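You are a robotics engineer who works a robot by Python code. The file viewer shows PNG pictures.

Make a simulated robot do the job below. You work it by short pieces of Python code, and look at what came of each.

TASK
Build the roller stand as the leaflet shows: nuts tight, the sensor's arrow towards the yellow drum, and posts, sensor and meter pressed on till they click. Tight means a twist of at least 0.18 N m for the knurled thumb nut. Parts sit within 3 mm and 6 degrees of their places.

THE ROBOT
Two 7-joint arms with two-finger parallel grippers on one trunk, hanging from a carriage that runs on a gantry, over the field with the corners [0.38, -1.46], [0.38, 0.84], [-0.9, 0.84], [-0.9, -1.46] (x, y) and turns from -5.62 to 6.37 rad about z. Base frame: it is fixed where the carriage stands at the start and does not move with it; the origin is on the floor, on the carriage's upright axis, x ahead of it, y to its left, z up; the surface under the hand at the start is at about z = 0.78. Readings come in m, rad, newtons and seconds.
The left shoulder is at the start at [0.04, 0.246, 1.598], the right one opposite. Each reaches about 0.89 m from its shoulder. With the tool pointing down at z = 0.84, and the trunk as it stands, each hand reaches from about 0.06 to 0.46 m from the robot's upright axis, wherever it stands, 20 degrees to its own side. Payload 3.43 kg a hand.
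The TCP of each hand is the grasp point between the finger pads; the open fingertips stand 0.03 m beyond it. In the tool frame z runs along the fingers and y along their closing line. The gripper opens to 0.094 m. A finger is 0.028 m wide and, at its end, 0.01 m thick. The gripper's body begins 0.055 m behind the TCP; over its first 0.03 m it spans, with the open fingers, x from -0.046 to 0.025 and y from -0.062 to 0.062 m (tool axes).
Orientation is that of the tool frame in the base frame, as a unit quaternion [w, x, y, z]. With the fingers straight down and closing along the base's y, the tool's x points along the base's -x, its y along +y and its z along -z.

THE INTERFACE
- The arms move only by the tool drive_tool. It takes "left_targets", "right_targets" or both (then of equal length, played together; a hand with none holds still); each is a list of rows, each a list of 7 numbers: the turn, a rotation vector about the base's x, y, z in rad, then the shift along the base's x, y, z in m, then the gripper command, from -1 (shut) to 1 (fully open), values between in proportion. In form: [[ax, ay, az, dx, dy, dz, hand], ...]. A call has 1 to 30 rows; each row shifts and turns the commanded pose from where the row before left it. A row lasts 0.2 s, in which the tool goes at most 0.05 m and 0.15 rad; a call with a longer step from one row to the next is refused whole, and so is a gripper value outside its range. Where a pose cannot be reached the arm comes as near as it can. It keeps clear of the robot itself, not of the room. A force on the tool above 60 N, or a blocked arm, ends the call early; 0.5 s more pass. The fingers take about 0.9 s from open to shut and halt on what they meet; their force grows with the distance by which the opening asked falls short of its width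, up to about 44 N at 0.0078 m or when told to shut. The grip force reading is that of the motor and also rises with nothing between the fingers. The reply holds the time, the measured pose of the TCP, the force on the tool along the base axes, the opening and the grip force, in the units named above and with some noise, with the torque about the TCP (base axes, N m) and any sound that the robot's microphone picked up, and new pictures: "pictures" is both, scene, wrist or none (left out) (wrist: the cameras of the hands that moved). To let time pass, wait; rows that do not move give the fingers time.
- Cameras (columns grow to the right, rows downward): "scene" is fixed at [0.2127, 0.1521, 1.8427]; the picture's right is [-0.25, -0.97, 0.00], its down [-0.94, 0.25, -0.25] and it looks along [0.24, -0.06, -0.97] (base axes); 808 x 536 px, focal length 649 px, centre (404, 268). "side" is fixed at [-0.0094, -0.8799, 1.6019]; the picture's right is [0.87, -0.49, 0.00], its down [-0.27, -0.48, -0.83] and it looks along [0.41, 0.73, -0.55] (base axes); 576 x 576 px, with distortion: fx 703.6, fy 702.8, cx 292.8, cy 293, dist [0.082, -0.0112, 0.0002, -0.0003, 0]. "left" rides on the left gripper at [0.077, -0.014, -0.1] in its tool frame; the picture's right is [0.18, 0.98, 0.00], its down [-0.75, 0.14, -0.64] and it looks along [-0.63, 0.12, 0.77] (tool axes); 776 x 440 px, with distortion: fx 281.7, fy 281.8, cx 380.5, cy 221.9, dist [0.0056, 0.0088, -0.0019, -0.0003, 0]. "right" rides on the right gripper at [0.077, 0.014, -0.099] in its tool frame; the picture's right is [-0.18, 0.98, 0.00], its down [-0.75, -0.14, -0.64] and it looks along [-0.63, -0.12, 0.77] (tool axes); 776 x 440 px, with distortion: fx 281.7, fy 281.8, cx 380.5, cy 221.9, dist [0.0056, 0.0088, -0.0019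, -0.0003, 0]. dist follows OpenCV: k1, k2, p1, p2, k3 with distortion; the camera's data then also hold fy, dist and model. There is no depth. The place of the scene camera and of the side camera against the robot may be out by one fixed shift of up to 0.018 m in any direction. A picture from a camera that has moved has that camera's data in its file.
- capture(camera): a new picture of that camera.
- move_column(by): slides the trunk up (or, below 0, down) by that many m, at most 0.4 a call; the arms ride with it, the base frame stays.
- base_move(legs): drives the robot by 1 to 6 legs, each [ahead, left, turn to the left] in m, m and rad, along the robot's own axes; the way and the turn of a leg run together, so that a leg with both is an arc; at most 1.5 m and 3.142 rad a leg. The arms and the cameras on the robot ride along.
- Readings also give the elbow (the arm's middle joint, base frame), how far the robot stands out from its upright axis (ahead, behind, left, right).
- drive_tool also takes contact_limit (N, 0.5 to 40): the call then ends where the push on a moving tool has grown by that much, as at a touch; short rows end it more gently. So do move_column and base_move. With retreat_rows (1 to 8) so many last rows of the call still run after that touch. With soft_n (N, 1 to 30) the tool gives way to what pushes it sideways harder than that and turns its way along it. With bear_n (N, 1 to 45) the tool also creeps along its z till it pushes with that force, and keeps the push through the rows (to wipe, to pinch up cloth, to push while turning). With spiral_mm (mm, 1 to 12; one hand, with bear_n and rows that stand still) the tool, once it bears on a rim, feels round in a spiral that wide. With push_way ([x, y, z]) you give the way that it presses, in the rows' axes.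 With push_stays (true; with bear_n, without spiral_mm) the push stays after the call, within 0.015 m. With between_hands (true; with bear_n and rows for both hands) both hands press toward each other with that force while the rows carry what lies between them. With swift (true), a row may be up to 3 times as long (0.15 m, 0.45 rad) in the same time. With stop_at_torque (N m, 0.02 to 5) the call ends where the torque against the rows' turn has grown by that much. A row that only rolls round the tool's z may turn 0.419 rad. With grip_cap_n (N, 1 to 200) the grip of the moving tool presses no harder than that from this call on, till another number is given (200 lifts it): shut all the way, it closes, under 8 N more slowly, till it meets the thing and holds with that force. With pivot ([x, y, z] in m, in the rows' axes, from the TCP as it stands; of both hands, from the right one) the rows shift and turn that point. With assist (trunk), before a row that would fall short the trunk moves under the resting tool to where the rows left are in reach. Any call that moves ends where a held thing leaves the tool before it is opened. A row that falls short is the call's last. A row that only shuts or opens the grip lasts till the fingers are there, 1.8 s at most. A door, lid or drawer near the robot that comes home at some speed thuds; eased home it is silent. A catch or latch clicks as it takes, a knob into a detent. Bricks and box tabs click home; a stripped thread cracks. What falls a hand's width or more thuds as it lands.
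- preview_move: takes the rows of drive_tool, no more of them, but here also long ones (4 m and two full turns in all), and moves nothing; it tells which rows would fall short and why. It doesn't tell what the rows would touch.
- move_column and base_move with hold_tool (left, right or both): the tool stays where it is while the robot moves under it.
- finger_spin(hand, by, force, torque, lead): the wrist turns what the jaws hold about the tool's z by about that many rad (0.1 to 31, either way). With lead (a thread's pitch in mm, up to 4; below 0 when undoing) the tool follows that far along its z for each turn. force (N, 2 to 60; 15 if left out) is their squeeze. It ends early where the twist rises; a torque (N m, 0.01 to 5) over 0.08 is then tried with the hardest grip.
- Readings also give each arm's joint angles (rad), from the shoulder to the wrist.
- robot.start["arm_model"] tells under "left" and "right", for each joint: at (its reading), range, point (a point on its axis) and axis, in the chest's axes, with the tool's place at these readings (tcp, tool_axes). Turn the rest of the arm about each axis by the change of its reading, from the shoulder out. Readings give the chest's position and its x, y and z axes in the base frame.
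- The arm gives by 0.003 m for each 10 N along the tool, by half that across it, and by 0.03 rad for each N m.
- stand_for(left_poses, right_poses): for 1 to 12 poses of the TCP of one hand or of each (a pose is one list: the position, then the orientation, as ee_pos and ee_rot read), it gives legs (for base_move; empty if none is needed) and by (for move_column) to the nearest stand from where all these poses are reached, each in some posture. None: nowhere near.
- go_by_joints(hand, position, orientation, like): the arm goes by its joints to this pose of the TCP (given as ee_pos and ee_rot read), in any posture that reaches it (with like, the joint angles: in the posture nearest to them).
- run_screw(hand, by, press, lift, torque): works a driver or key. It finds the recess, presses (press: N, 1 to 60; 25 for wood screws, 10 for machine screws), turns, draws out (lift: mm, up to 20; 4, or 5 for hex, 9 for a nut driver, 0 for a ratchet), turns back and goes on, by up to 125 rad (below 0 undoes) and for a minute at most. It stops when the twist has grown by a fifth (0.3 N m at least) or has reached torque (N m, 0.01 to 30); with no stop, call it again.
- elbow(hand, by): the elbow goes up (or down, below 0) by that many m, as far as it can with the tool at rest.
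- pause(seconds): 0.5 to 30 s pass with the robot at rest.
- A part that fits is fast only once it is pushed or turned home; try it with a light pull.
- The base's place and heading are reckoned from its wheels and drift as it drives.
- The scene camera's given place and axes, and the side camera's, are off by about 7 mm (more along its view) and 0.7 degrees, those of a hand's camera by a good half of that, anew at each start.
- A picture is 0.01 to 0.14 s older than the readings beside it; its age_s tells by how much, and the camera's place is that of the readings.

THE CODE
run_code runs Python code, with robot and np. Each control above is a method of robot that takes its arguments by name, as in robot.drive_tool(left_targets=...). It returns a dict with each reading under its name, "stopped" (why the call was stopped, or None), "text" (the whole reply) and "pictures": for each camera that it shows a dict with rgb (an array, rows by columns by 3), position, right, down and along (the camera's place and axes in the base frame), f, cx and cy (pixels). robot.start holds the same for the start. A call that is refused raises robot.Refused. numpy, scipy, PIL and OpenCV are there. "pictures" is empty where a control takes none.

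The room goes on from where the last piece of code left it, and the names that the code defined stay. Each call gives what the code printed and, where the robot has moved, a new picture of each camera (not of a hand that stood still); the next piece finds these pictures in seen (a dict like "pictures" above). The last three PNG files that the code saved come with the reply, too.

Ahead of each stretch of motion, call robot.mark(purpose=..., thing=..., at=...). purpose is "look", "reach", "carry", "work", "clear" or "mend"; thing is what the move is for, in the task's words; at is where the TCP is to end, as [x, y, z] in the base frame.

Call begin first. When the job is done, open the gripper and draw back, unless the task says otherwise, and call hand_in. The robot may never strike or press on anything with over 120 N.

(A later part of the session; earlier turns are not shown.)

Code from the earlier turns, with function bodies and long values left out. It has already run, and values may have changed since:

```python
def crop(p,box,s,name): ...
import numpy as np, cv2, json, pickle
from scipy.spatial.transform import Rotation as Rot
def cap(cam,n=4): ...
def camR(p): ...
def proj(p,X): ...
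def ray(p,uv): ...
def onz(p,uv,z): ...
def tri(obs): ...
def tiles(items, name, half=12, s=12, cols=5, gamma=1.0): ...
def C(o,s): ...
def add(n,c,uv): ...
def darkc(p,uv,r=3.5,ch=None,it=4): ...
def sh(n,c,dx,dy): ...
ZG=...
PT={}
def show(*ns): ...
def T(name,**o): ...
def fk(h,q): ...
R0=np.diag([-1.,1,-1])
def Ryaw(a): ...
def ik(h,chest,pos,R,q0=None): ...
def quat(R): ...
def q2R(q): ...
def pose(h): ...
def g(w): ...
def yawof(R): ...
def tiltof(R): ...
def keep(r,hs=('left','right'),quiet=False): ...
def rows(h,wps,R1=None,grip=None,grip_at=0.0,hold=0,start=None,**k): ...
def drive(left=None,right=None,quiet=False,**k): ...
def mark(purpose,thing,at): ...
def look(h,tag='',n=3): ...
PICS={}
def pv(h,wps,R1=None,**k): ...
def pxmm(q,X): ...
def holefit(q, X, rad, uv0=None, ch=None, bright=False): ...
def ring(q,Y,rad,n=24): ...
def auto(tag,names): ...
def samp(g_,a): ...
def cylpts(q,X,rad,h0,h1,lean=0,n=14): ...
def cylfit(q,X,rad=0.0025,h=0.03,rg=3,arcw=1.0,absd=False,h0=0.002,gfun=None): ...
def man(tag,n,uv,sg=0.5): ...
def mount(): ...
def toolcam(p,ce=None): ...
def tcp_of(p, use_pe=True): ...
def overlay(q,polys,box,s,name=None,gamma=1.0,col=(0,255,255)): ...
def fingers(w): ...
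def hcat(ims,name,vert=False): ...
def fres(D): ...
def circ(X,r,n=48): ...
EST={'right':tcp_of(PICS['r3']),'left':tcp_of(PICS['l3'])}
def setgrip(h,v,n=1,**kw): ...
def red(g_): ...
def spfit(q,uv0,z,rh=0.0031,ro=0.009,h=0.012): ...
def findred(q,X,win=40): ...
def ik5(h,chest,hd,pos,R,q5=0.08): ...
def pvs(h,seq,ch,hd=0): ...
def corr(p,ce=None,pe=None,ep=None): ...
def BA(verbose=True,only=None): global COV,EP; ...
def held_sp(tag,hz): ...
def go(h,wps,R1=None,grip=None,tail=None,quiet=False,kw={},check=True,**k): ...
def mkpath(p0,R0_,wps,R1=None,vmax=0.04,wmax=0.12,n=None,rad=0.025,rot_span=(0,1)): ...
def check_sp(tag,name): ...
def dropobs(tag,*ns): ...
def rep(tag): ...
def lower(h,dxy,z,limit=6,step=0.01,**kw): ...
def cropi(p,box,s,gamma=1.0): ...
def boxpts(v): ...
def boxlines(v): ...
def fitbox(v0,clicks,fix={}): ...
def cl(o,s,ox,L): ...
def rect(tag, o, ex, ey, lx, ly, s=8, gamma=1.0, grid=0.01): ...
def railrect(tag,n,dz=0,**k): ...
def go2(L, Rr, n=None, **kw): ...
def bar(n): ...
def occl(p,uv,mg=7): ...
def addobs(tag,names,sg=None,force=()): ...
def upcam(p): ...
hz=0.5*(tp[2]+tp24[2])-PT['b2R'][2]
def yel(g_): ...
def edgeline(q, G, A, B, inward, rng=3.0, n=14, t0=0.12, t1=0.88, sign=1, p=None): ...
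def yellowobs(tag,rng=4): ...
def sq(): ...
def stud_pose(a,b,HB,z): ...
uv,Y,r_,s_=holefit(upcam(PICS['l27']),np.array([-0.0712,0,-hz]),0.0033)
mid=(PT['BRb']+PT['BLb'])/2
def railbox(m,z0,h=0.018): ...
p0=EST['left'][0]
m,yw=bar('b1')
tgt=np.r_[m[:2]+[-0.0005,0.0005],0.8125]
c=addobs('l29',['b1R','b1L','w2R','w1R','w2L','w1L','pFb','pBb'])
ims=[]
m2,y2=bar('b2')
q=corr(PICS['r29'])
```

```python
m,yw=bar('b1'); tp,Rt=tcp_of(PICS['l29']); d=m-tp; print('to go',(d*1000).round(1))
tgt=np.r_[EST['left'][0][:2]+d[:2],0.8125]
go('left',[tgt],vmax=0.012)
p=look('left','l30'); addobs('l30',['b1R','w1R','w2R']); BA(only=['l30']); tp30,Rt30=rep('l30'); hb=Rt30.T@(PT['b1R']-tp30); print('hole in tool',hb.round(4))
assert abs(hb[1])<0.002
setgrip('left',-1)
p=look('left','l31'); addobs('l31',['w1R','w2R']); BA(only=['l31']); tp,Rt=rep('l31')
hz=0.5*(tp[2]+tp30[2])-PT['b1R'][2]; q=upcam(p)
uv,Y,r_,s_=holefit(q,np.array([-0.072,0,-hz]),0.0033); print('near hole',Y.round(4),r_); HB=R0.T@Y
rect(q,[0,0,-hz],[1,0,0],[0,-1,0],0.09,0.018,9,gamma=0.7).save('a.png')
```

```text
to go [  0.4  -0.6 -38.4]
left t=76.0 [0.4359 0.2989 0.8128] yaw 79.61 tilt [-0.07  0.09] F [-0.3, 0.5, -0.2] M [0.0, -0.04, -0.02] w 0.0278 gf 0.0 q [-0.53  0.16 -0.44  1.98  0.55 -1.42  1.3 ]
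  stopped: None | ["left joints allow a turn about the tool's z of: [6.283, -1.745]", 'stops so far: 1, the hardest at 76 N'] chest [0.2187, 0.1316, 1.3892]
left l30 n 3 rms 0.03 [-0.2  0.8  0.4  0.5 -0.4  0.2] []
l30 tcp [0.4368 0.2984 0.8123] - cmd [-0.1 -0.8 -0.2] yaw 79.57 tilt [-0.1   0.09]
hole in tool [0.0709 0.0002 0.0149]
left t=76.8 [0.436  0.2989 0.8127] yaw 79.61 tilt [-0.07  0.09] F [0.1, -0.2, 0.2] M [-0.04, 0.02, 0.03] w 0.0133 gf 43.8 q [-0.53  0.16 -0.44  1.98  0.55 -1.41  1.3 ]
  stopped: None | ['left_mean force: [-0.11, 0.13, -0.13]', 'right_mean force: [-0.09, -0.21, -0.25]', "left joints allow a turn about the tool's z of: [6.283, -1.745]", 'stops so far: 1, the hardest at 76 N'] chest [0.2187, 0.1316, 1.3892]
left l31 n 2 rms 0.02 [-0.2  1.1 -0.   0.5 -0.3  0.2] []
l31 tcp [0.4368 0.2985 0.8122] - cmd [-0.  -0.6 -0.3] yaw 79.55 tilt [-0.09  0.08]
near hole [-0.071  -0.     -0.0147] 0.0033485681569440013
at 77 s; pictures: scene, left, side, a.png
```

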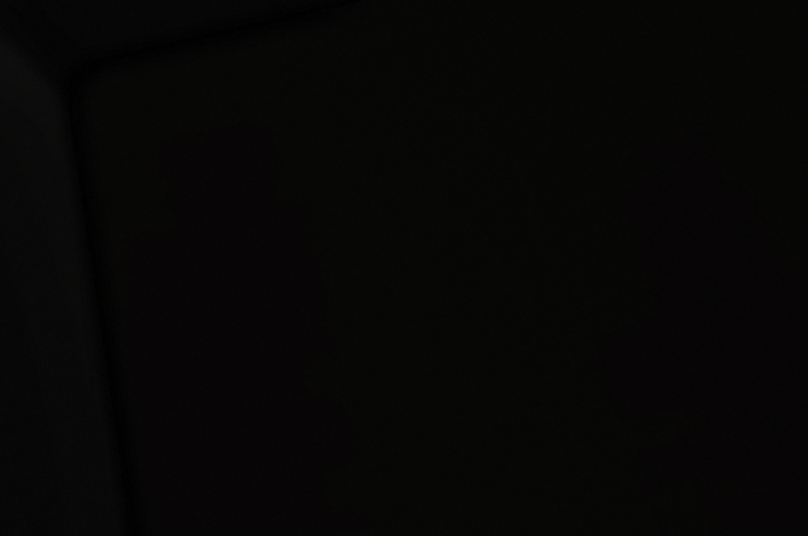

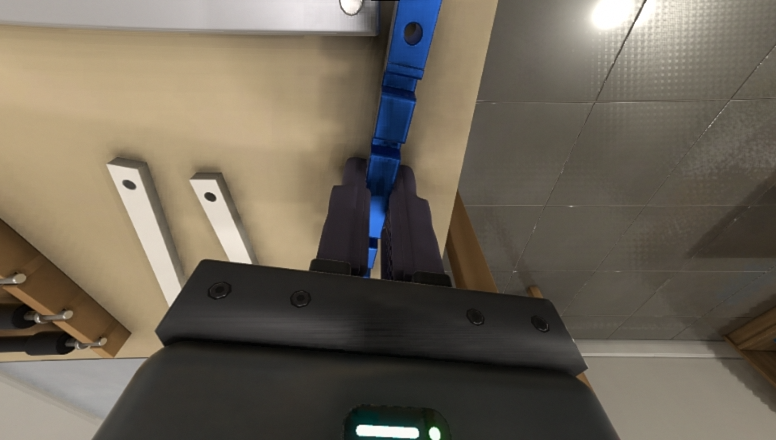

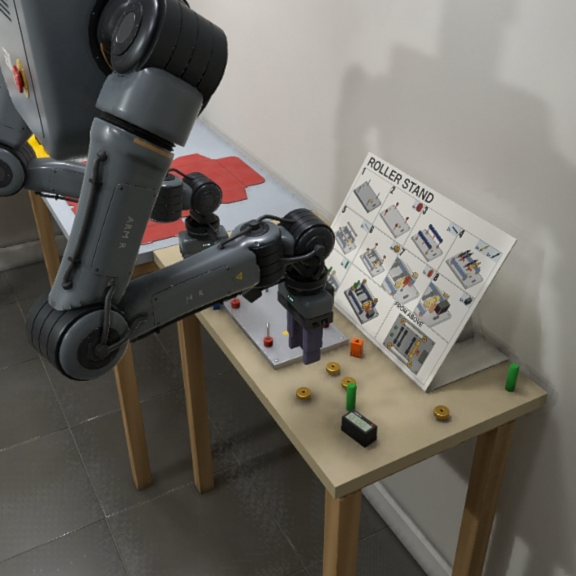

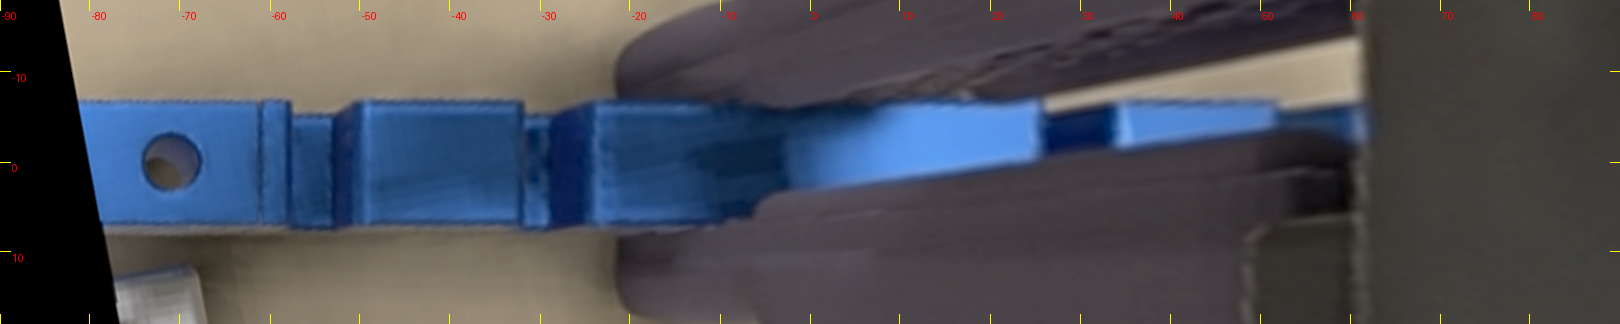

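```python
tgt,Rw=stud_pose('FRb','FLb',HB,0.8415+0.004+0.018+hz); tgt=tgt+[0,0.0005,0]; print(tgt,np.degrees(yawof(Rw)))
EST['left']=(EST['left'][0],Rot.from_rotvec(np.radians([-0.07,0.08,0])).as_matrix()@Ryaw(np.radians(79.57)))
p0=EST['left'][0]
mark('carry','blue rail',np.r_[tgt[:2],0.8385])
go('left',[p0+[0,0,0.086],np.r_[tgt[:2],0.894],tgt],Rw,rad=0.025,vmax=0.036,hold=1,rot_span=(0.25,0.9))
p=look('left','l32'); look('right','r32'); c=yellowobs('l32'); BA(only=['l32']); tp,Rt=rep('l32')
uv,Y,r_,s_=holefit(upcam(p),R0@HB,0.0033); print('near hole',Y.round(4),r_)
HB=R0.T@Y
print('err near',((tp+Rt@HB-PT['FRb'])*1000).round(2),'far',((tp+Rt@(HB-[0.144,0,0])-PT['FLb'])*1000).round(2))
overlay(corr(p),[circ(PT['FRt'],.0025),circ(PT['FRb']+[0,0,0.013],.009)],(360,0,470,80),12,'a.png',gamma=0.7)
```

```text
[0.45322135 0.11978079 0.87815443] 89.98240903785874
left t=80.1 [0.4534 0.1208 0.8772] yaw 89.84 tilt [0.08 0.24] F [0.0, 0.2, -1.2] M [0.0, 0.01, -0.03] w 0.0133 gf 44.5 q [-0.01  0.21 -1.12  1.89  0.55 -1.73  2.15]
  stopped: None | ["left joints allow a turn about the tool's z of: [4.887, -1.222]", 'stops so far: 1, the hardest at 76 N'] chest [0.2186, 0.1315, 1.3892]
left l32 n 4 rms 0.14 [ 0.9  0.6  1.5  0.8  0.7 -0.3] []
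l32 tcp [0.4534 0.1193 0.8783] - cmd [ 0.2 -0.5  0.1] yaw 90.05 tilt [0.29 0.25]
near hole [-0.071  -0.0002 -0.0147] 0.0034334428354796964
err near [ 0.42  0.08 71.14] far [ 0.25  0.06 71.88]
at 80 s; pictures: scene, left, side, a.png
```

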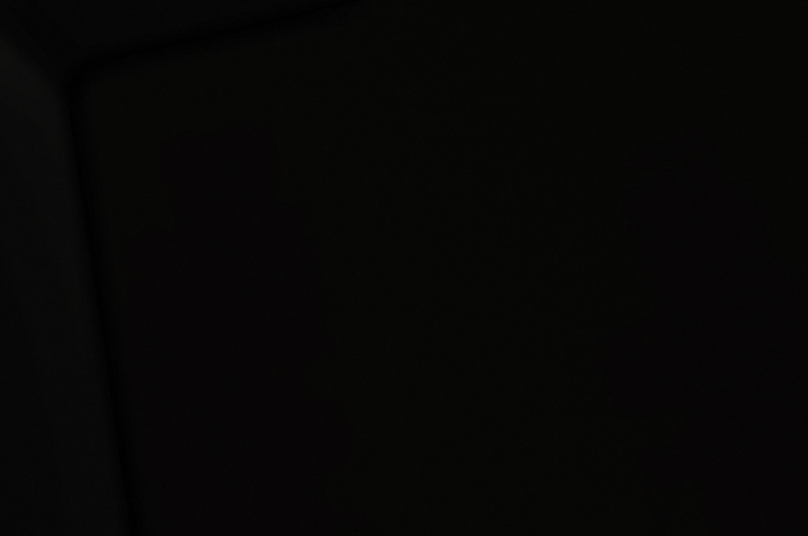

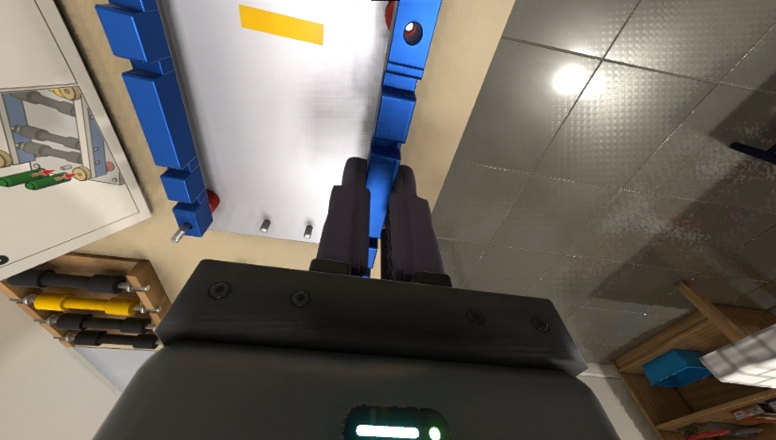

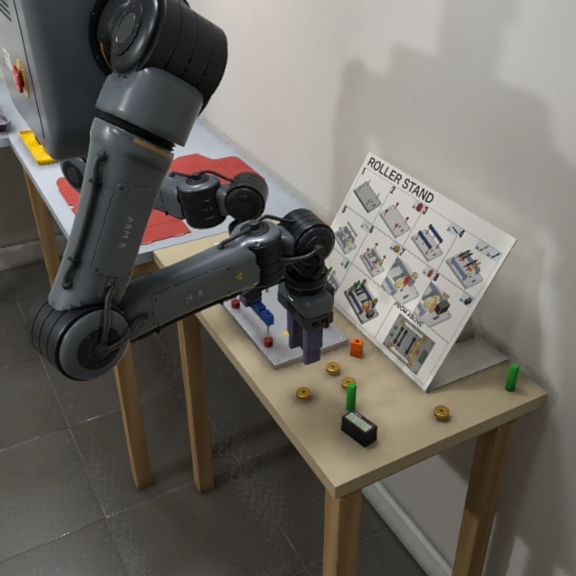

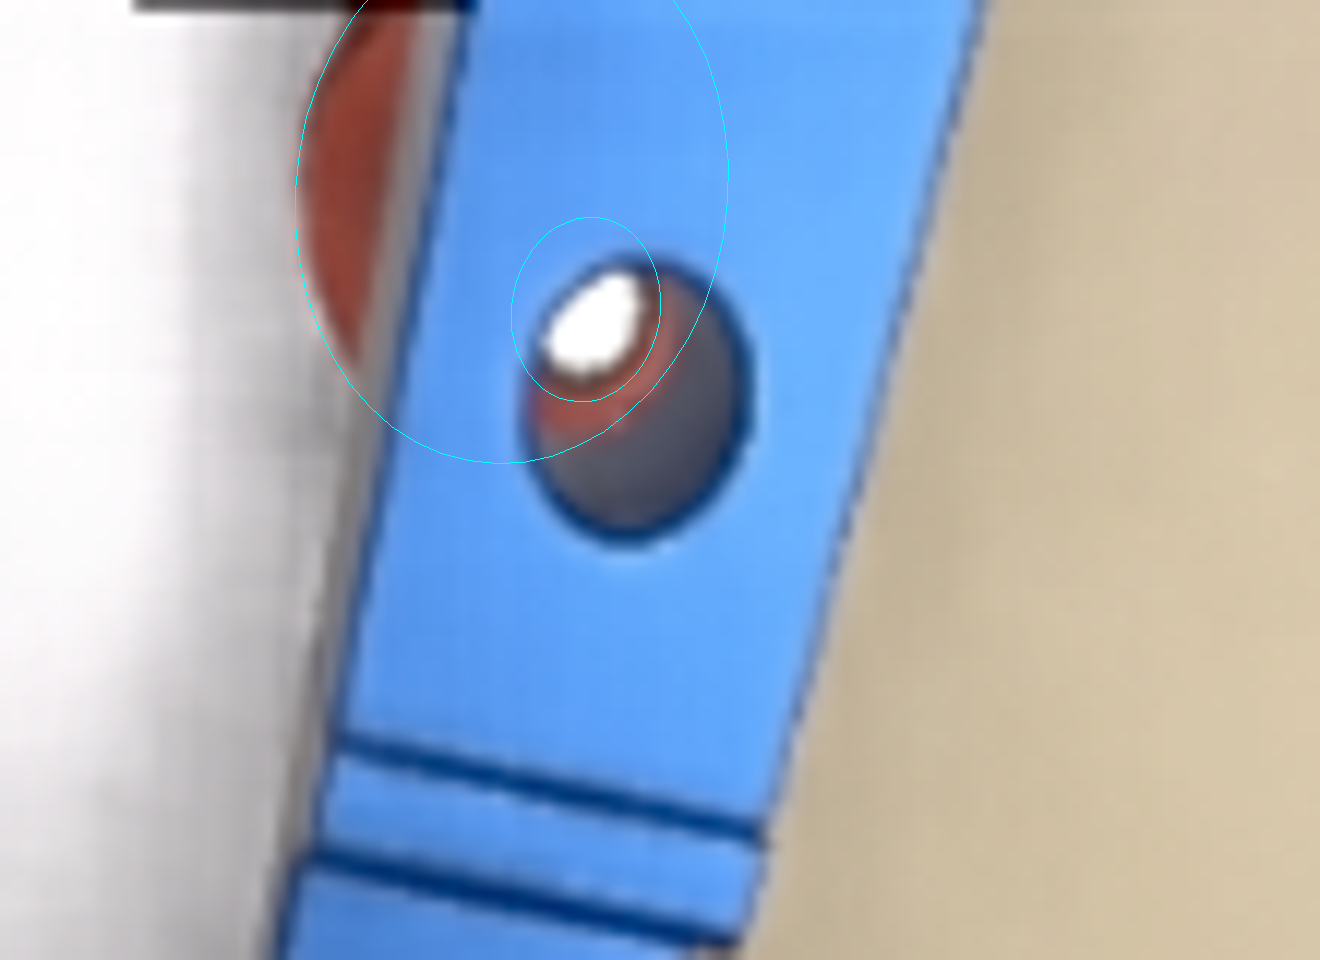

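```python
r=lower('left',(-0.0002,0.0),0.8378,limit=7)
p=look('left','l33'); look('right','r33'); yellowobs('l33'); yellowobs('r33'); BA(only=['l33']); rep('l33')
hcat([cropi(PICS['l23'],(0,90,170,290),4.5,0.7),cropi(PICS['l32'],(0,240,180,370),4.5,0.7)],'a.png')
hcat([cropi(PICS['r12'],(510,155,776,305),5,0.7),cropi(PICS['r13'],(540,205,776,355),5,0.7)],'b.png',True)
ims=[rect(t,[0.727,0.376,0.800],[0,-1,0],[-1,0,0],0.085,0.08,4.5,gamma=0.7) for t in('sc1','l1')]
hcat(ims,'c.png')
```

```text
left t=82.7 [0.4517 0.1193 0.8413] yaw 90.08 tilt [-0.08  0.08] F [0.0, 0.9, 0.3] M [-0.03, -0.03, 0.0] w 0.0133 gf 43.9 q [-0.08  0.17 -1.06  1.79  0.55 -1.61  2.09]
  stopped: stopped in row 6 (left hand): the force on the tool changed by as much as was asked; the commanded pose now lies on the row's line, as far along as the tool got | ["left joints allow a turn about the tool's z of: [6.283, -1.571]", 'stops so far: 1, the hardest at 76 N', "stopped in row 6 (left hand): the force on the tool changed by as much as was asked; the commanded pose now lies on the row's line, as far along as the tool got"] chest [0.2187, 0.1316, 1.3891]
left l33 n 4 rms 0.14 [ 0.7  0.9  0.7  1.1  0.7 -0.3] []
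l33 tcp [0.4525 0.1192 0.8403] - cmd [-0.5 -0.6 -1. ] yaw 90.12 tilt [-0.12  0.15]
at 83 s; pictures: scene, left, side, a.png, b.png, c.png
```

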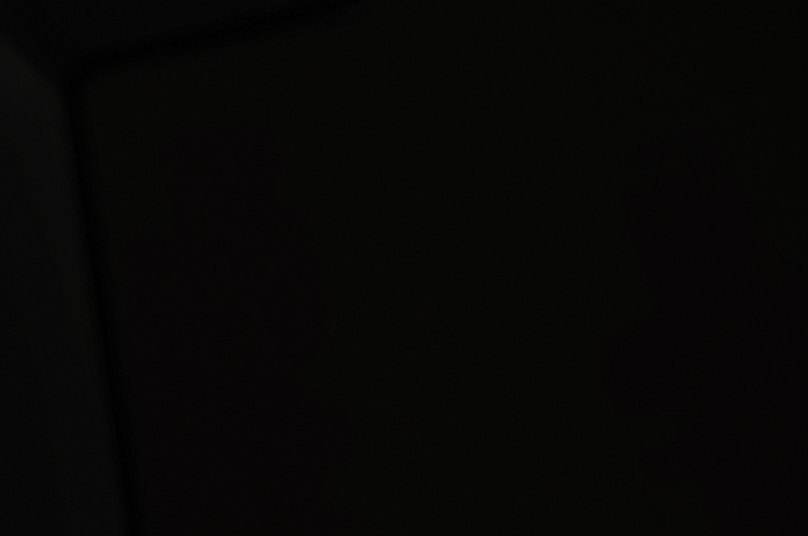

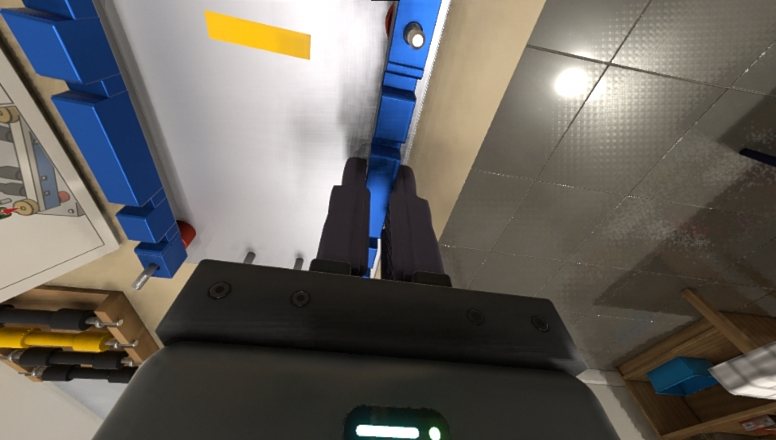

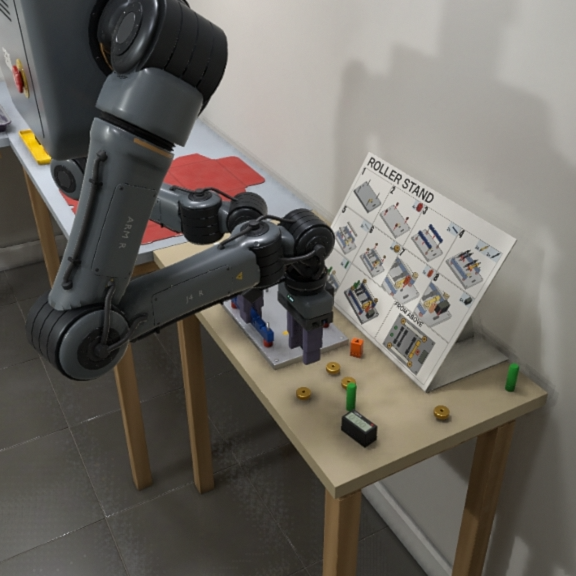

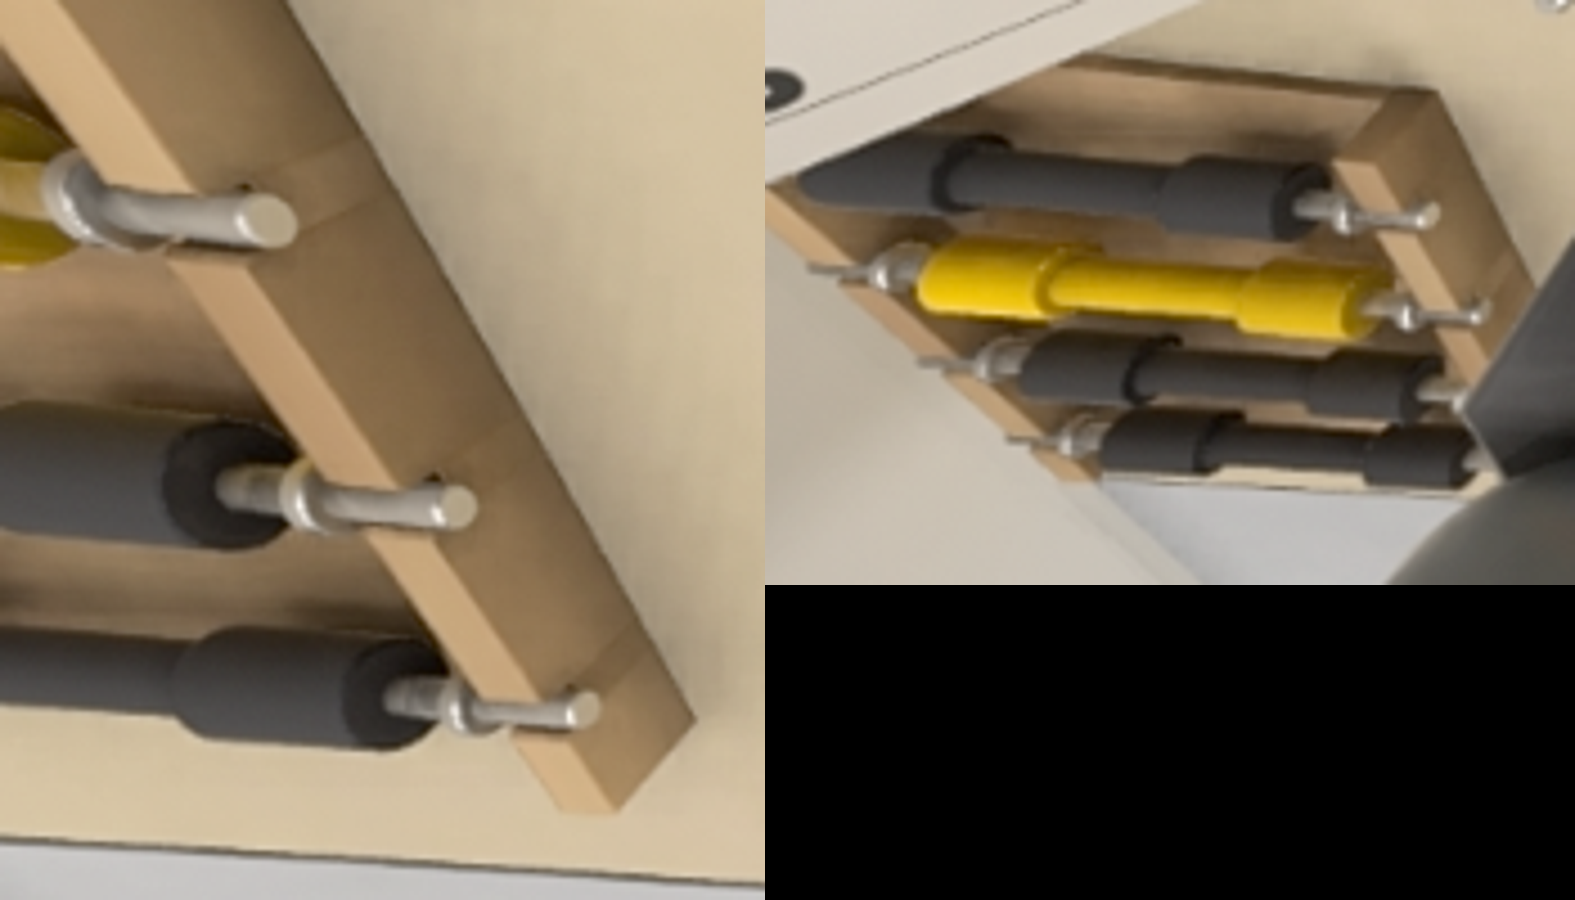

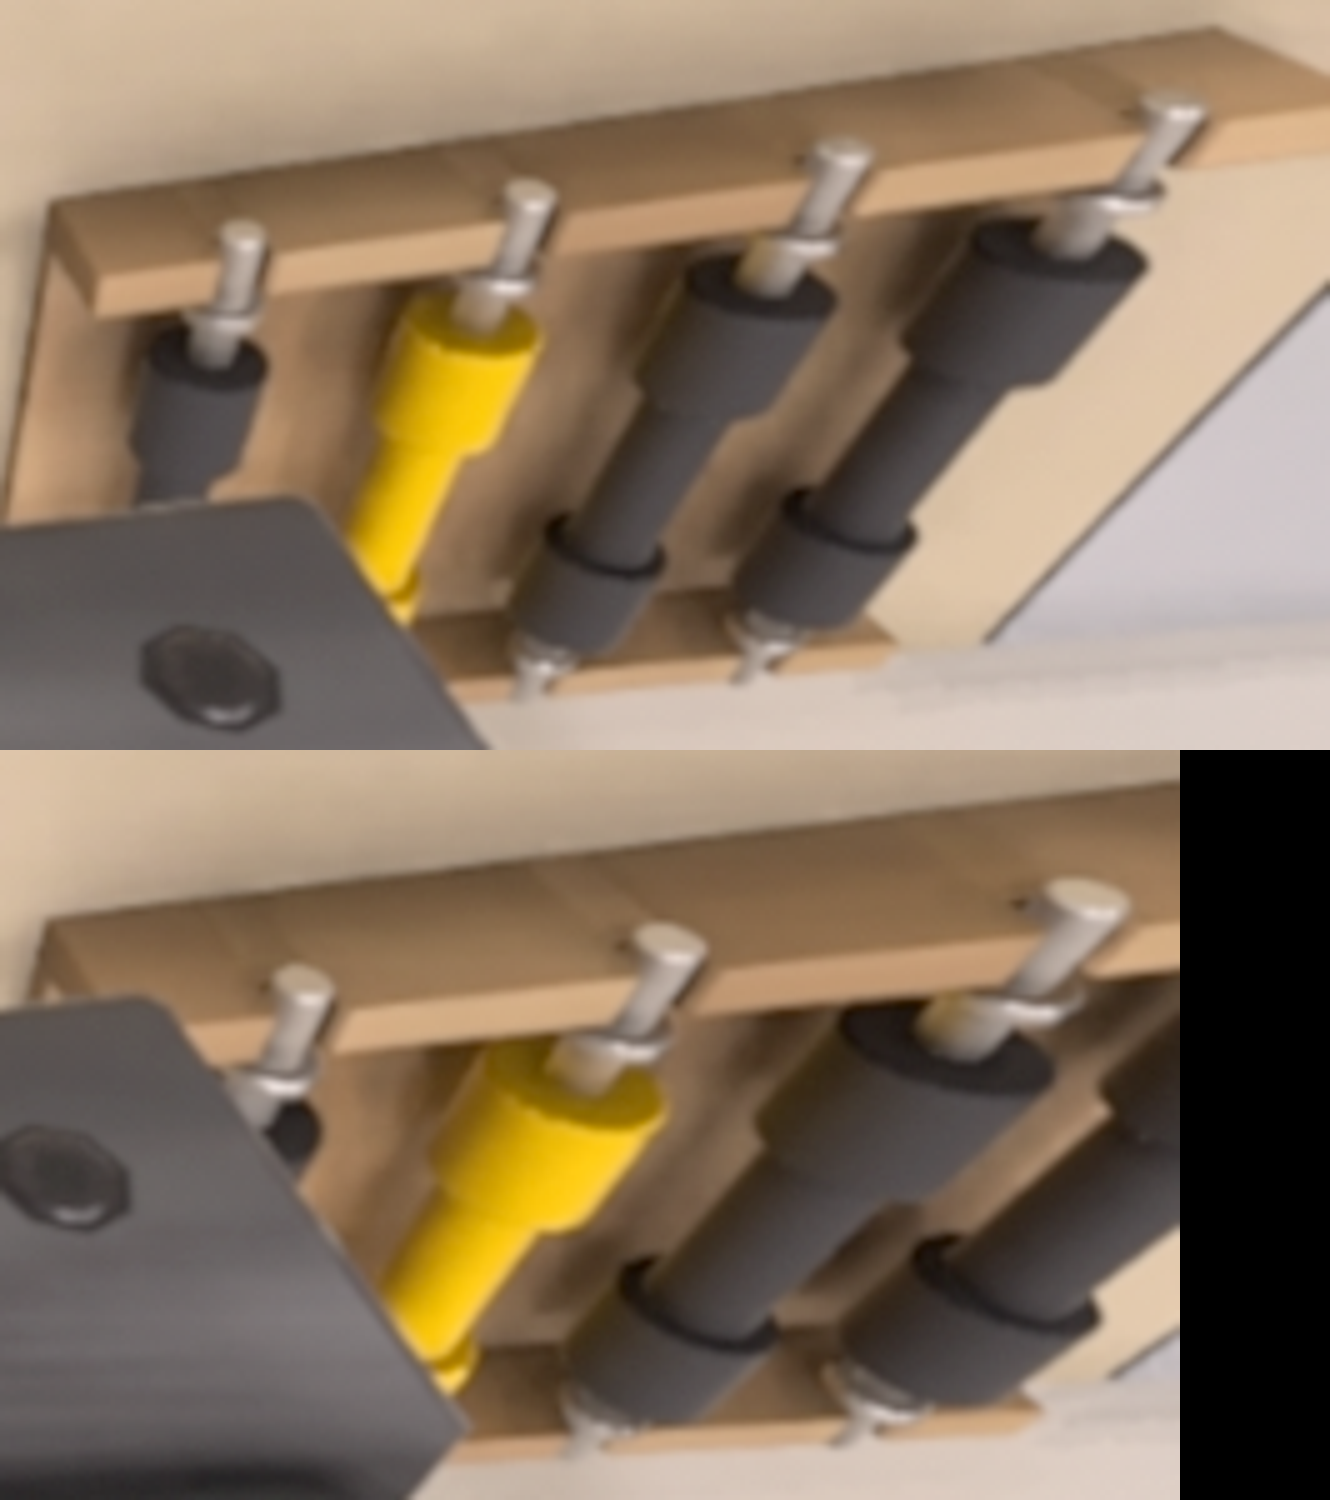

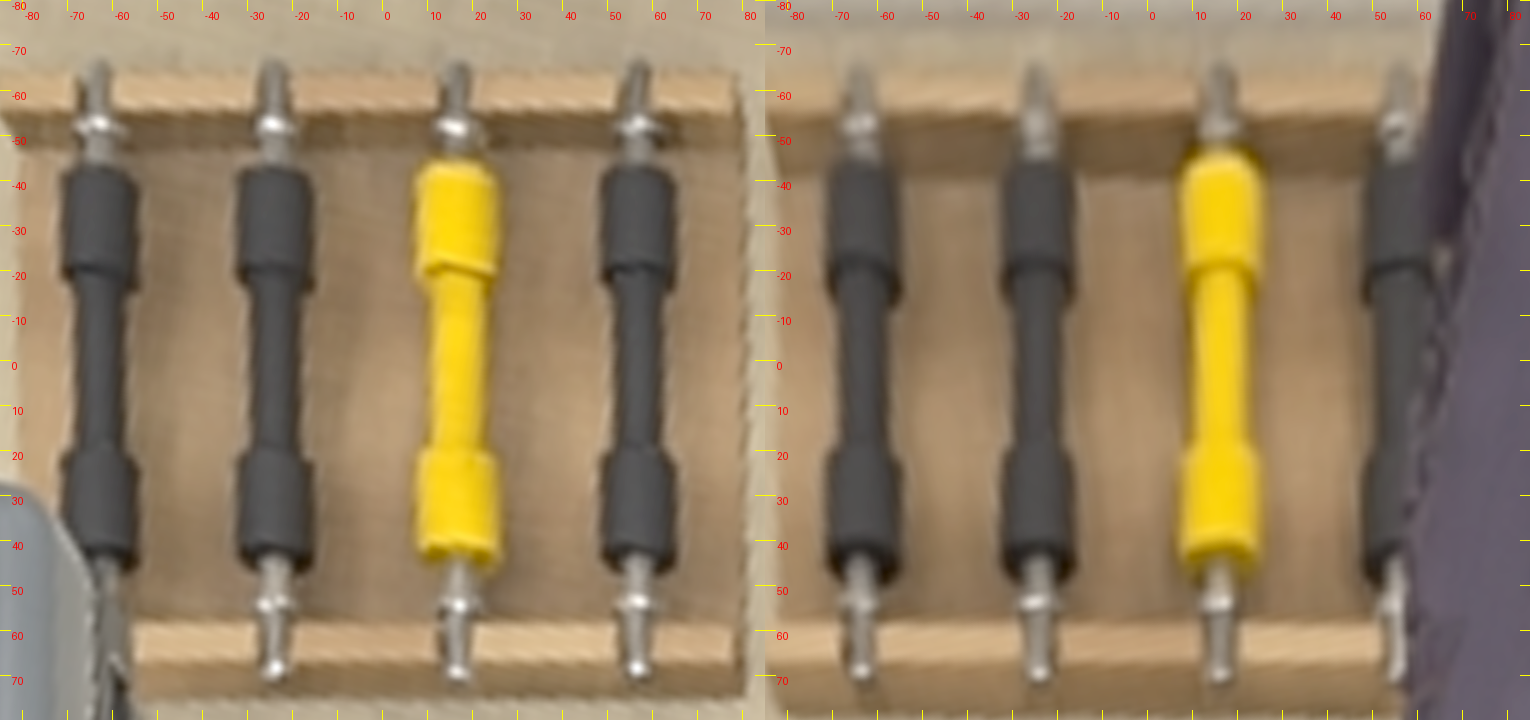

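```python
addobs('r13',['w1R']); yellowobs('r13')
for t,n,uv in [('r12','R1',(558.6,203)),('r13','R1',(600.2,252)),('l32','R1',(147.3,287.3)),('r12','R2',(616.2,194.2)),('r13','R2',(674.4,244.2)),('l23','R2',(58.9,138.9)),('r12','R3',(678.6,185.8)),('r13','R3',(757.6,235.2)),('l23','R3',(101.3,202.7)),('r12','R4',(744.8,176)),('l23','R4',(130.2,247.6))]: man(t,n,uv,0.5)
ZG.append(['R1','R2','R3','R4']); BA(only=['r12','r13','l23','l32']); show('R1','R2','R3','R4')
def rollerlines(q,c,ax,prof):
    ax=np.array(ax,float); ax/=np.linalg.norm(ax); u=np.cross(ax,[0,0,1.]); u/=np.linalg.norm(u); v=np.cross(u,ax); t=np.linspace(0,2*np.pi,40); out=[]
    w=q['position']-c; w-=ax*(w@ax); D=np.linalg.norm(w); w/=D; s=np.cross(ax,w)
    for (a,b,r) in prof:
        for e in(a,b): out.append(c+ax*e+r*(np.outer(np.cos(t),u)+np.outer(np.sin(t),v)))
        for sg in(1,-1):
            o=r*(w*r/D+sg*s*np.sqrt(1-(r/D)**2)); out.append(np.array([c+ax*a+o,c+ax*b+o]))
    return out
def prof(L=0.068,rs=0.00275,c0=0.052,c1=0.054,rc=0.005,d0=0.020,d1=0.043,rd=0.0085,rw=0.0055):
    return [(-L,-c1,rs),(-c1,-c0,rc),(-d1,-d0,rd),(-d0,d0,rw),(d0,d1,rd),(c0,c1,rc),(c1,L,rs)]
def allr(t,box,s,**k):
    q=corr(PICS[t]); L=k.get('L',0.068); return overlay(q,sum([rollerlines(q,PT[n]+[L,0,0],[1,0,0],prof(**k)) for n in('R1','R2','R3','R4')],[]),box,s,gamma=0.7,col=(255,0,255))
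allr('l23',(0,100,150,270),8).save('a.png'); allr('l32',(0,260,170,360),9).save('b.png'); allr('r12',(530,165,760,300),7).save('c.png')
```

```text
right r12 n 11 rms 0.17 [-0.9  0.2  0.  -0.4  1.2 -0.4] []
left l23 n 9 rms 0.15 [ 0.2 -0.3  0.2  0.  -0.1  0.7] []
left l32 n 5 rms 0.12 [ 1.   0.7  1.3  0.7  0.6 -0.3] []
right r13 n 6 rms 0.17 [-0.8  1.9 -1.5 -0.4 -0.2 -0.4] []
R1 [0.6582 0.3195 0.7969] [0.7 0.6 0.7]
R2 [0.6581 0.3598 0.7969] [0.7 0.6 0.7]
R3 [0.658  0.4005 0.7969] [0.7 0.8 0.7]
R4 [0.6577 0.4395 0.7969] [0.8 0.9 0.7]
at 83 s; pictures: a.png, b.png, c.png
```

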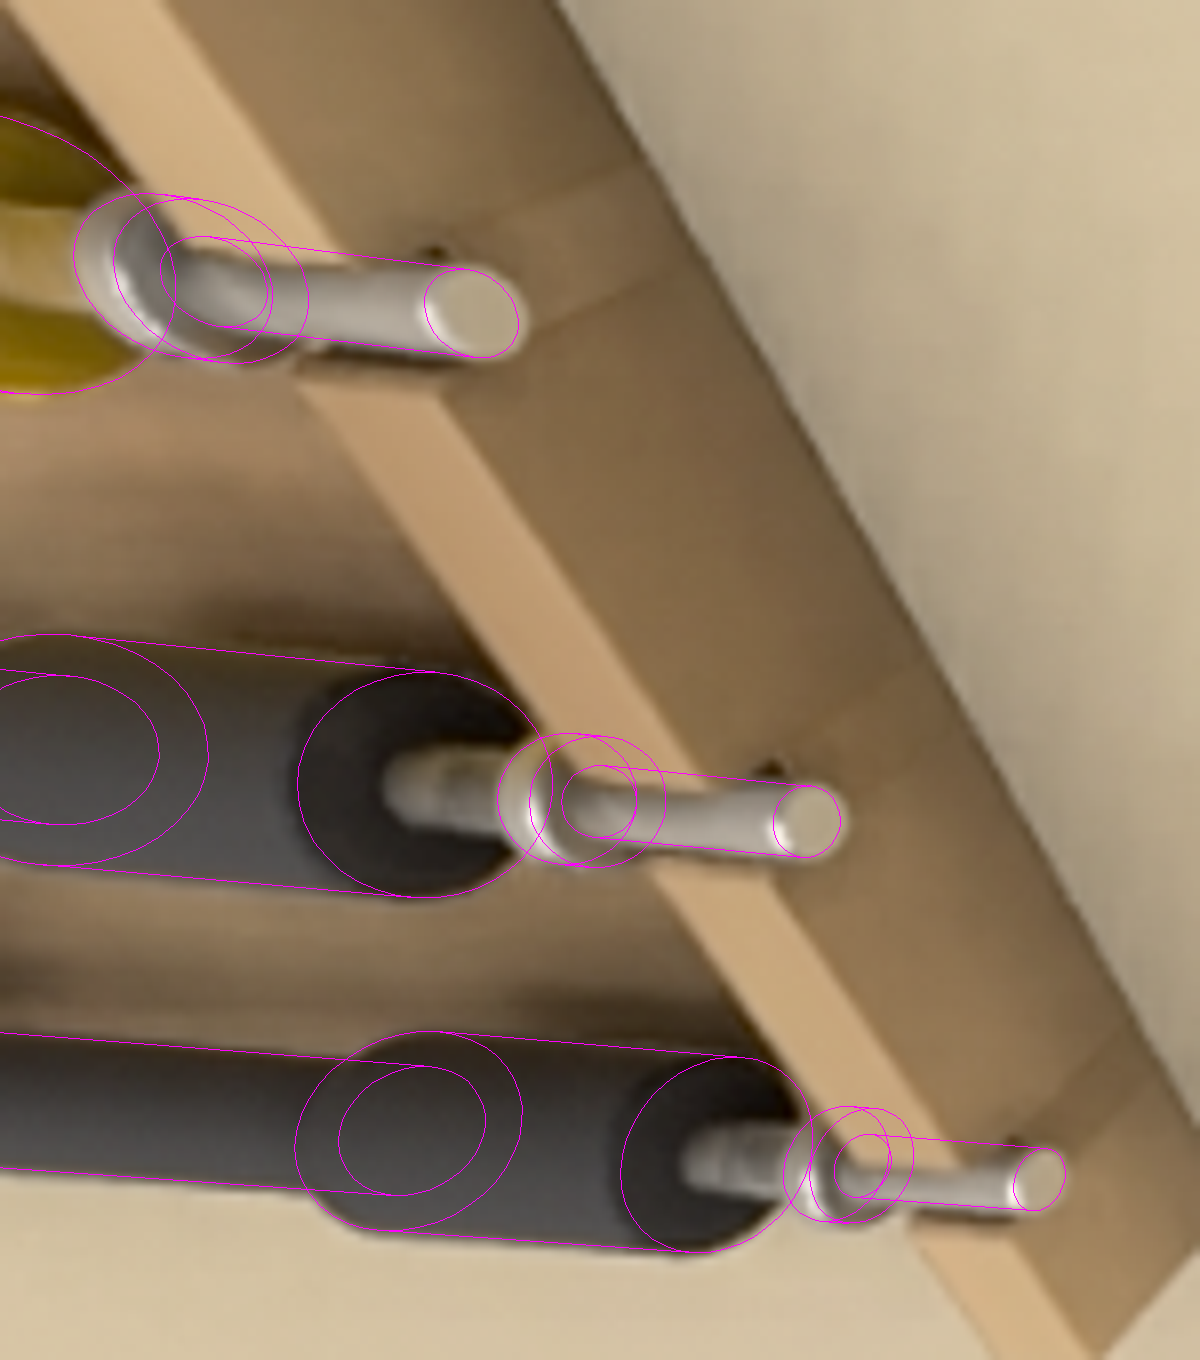

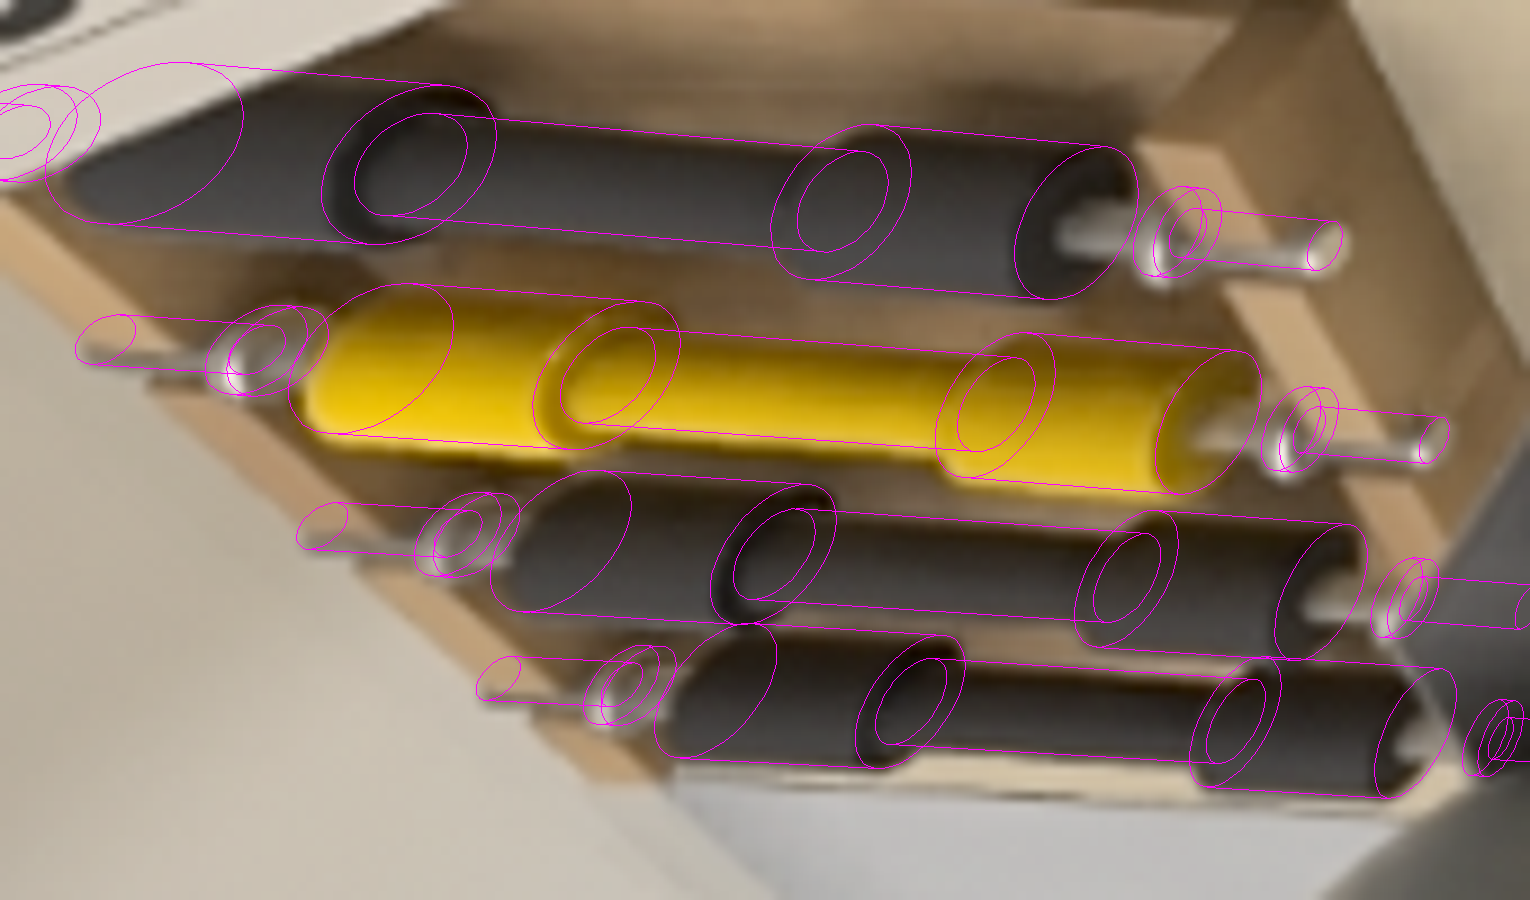

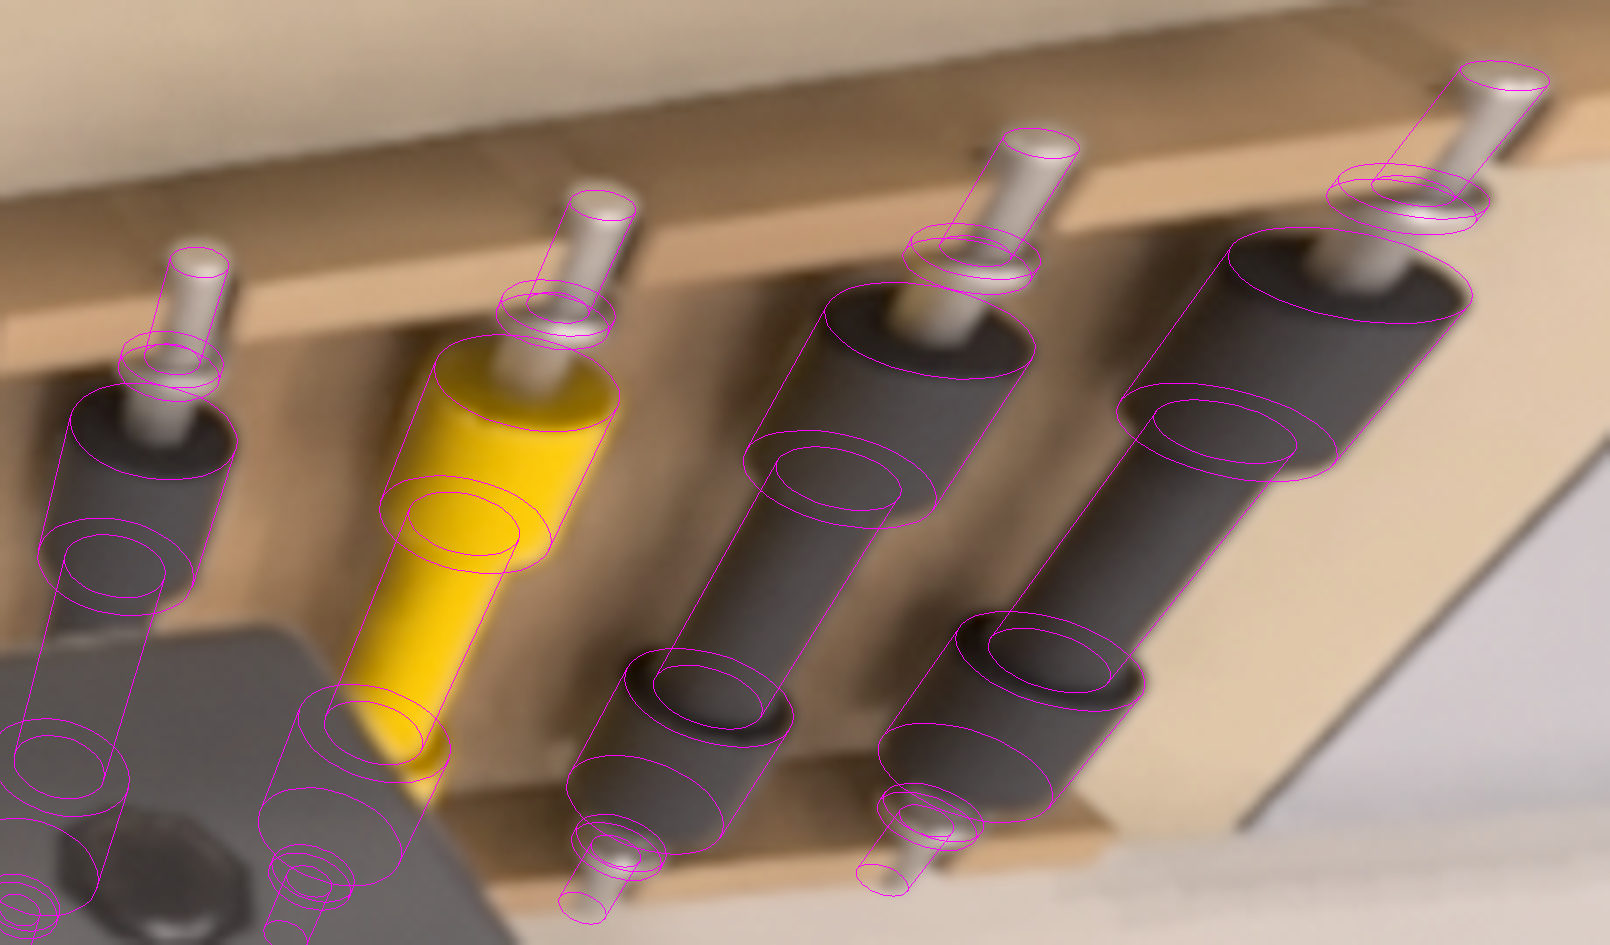

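```python
EST['left']=(np.array([0.4527,0.1194,0.8403]),Rot.from_rotvec(np.radians([-0.08,0.1,0])).as_matrix()@Ryaw(np.radians(90.05)))
p0=EST['left'][0]
mark('clear','blue rail',p0+[0,0,0.05])
setgrip('left',g(0.025))
RC={n:PT[n]+[0.0676,0,0] for n in('R1','R2','R3','R4')}
tgt=np.r_[RC['R2'][:2],0.820]
mark('reach','yellow drum',tgt)
go('left',[p0+[0,0,0.058],(0.56,0.335,0.897),np.r_[tgt[:2],0.892],np.r_[tgt[:2],0.850]],R0,rad=0.03,vmax=0.044,wmax=0.145,rot_span=(0.08,0.9))
p=look('left','l34'); look('right','r34')
q=corr(p); overlay(q,sum([rollerlines(q,RC[n],[1,0,0],prof(L=0.0676,rs=0.003)) for n in RC],[]),(230,0,620,290),4,'a.png',gamma=0.7,col=(255,0,255))
```

```text
left t=83.5 [0.4517 0.1192 0.8413] yaw 90.08 tilt [-0.08  0.08] F [0.6, -0.8, 0.4] M [-0.04, -0.02, -0.01] w 0.025 gf 0.1 q [-0.08  0.17 -1.06  1.79  0.55 -1.61  2.09]
  stopped: None | ['left_mean force: [-0.13, 0.15, 0.07]', 'right_mean force: [0.13, 0.05, 0.5]', "left joints allow a turn about the tool's z of: [6.283, -1.571]", 'stops so far: 1, the hardest at 76 N'] chest [0.2187, 0.1316, 1.3892]
left t=88.2 [0.7267 0.3608 0.8506] yaw -0.11 tilt [ 0.11 -0.11] F [0.3, 0.2, 0.0] M [-0.01, 0.01, 0.01] w 0.025 gf 0.0 q [ 0.22 -0.   -0.03  1.36 -0.03 -1.58  0.06]
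  stopped: None | ["left joints allow a turn about the tool's z of: [4.887, -3.316]", 'stops so far: 1, the hardest at 76 N'] chest [0.2187, 0.1315, 1.3892]
at 88 s; pictures: scene, left, side, a.png
```

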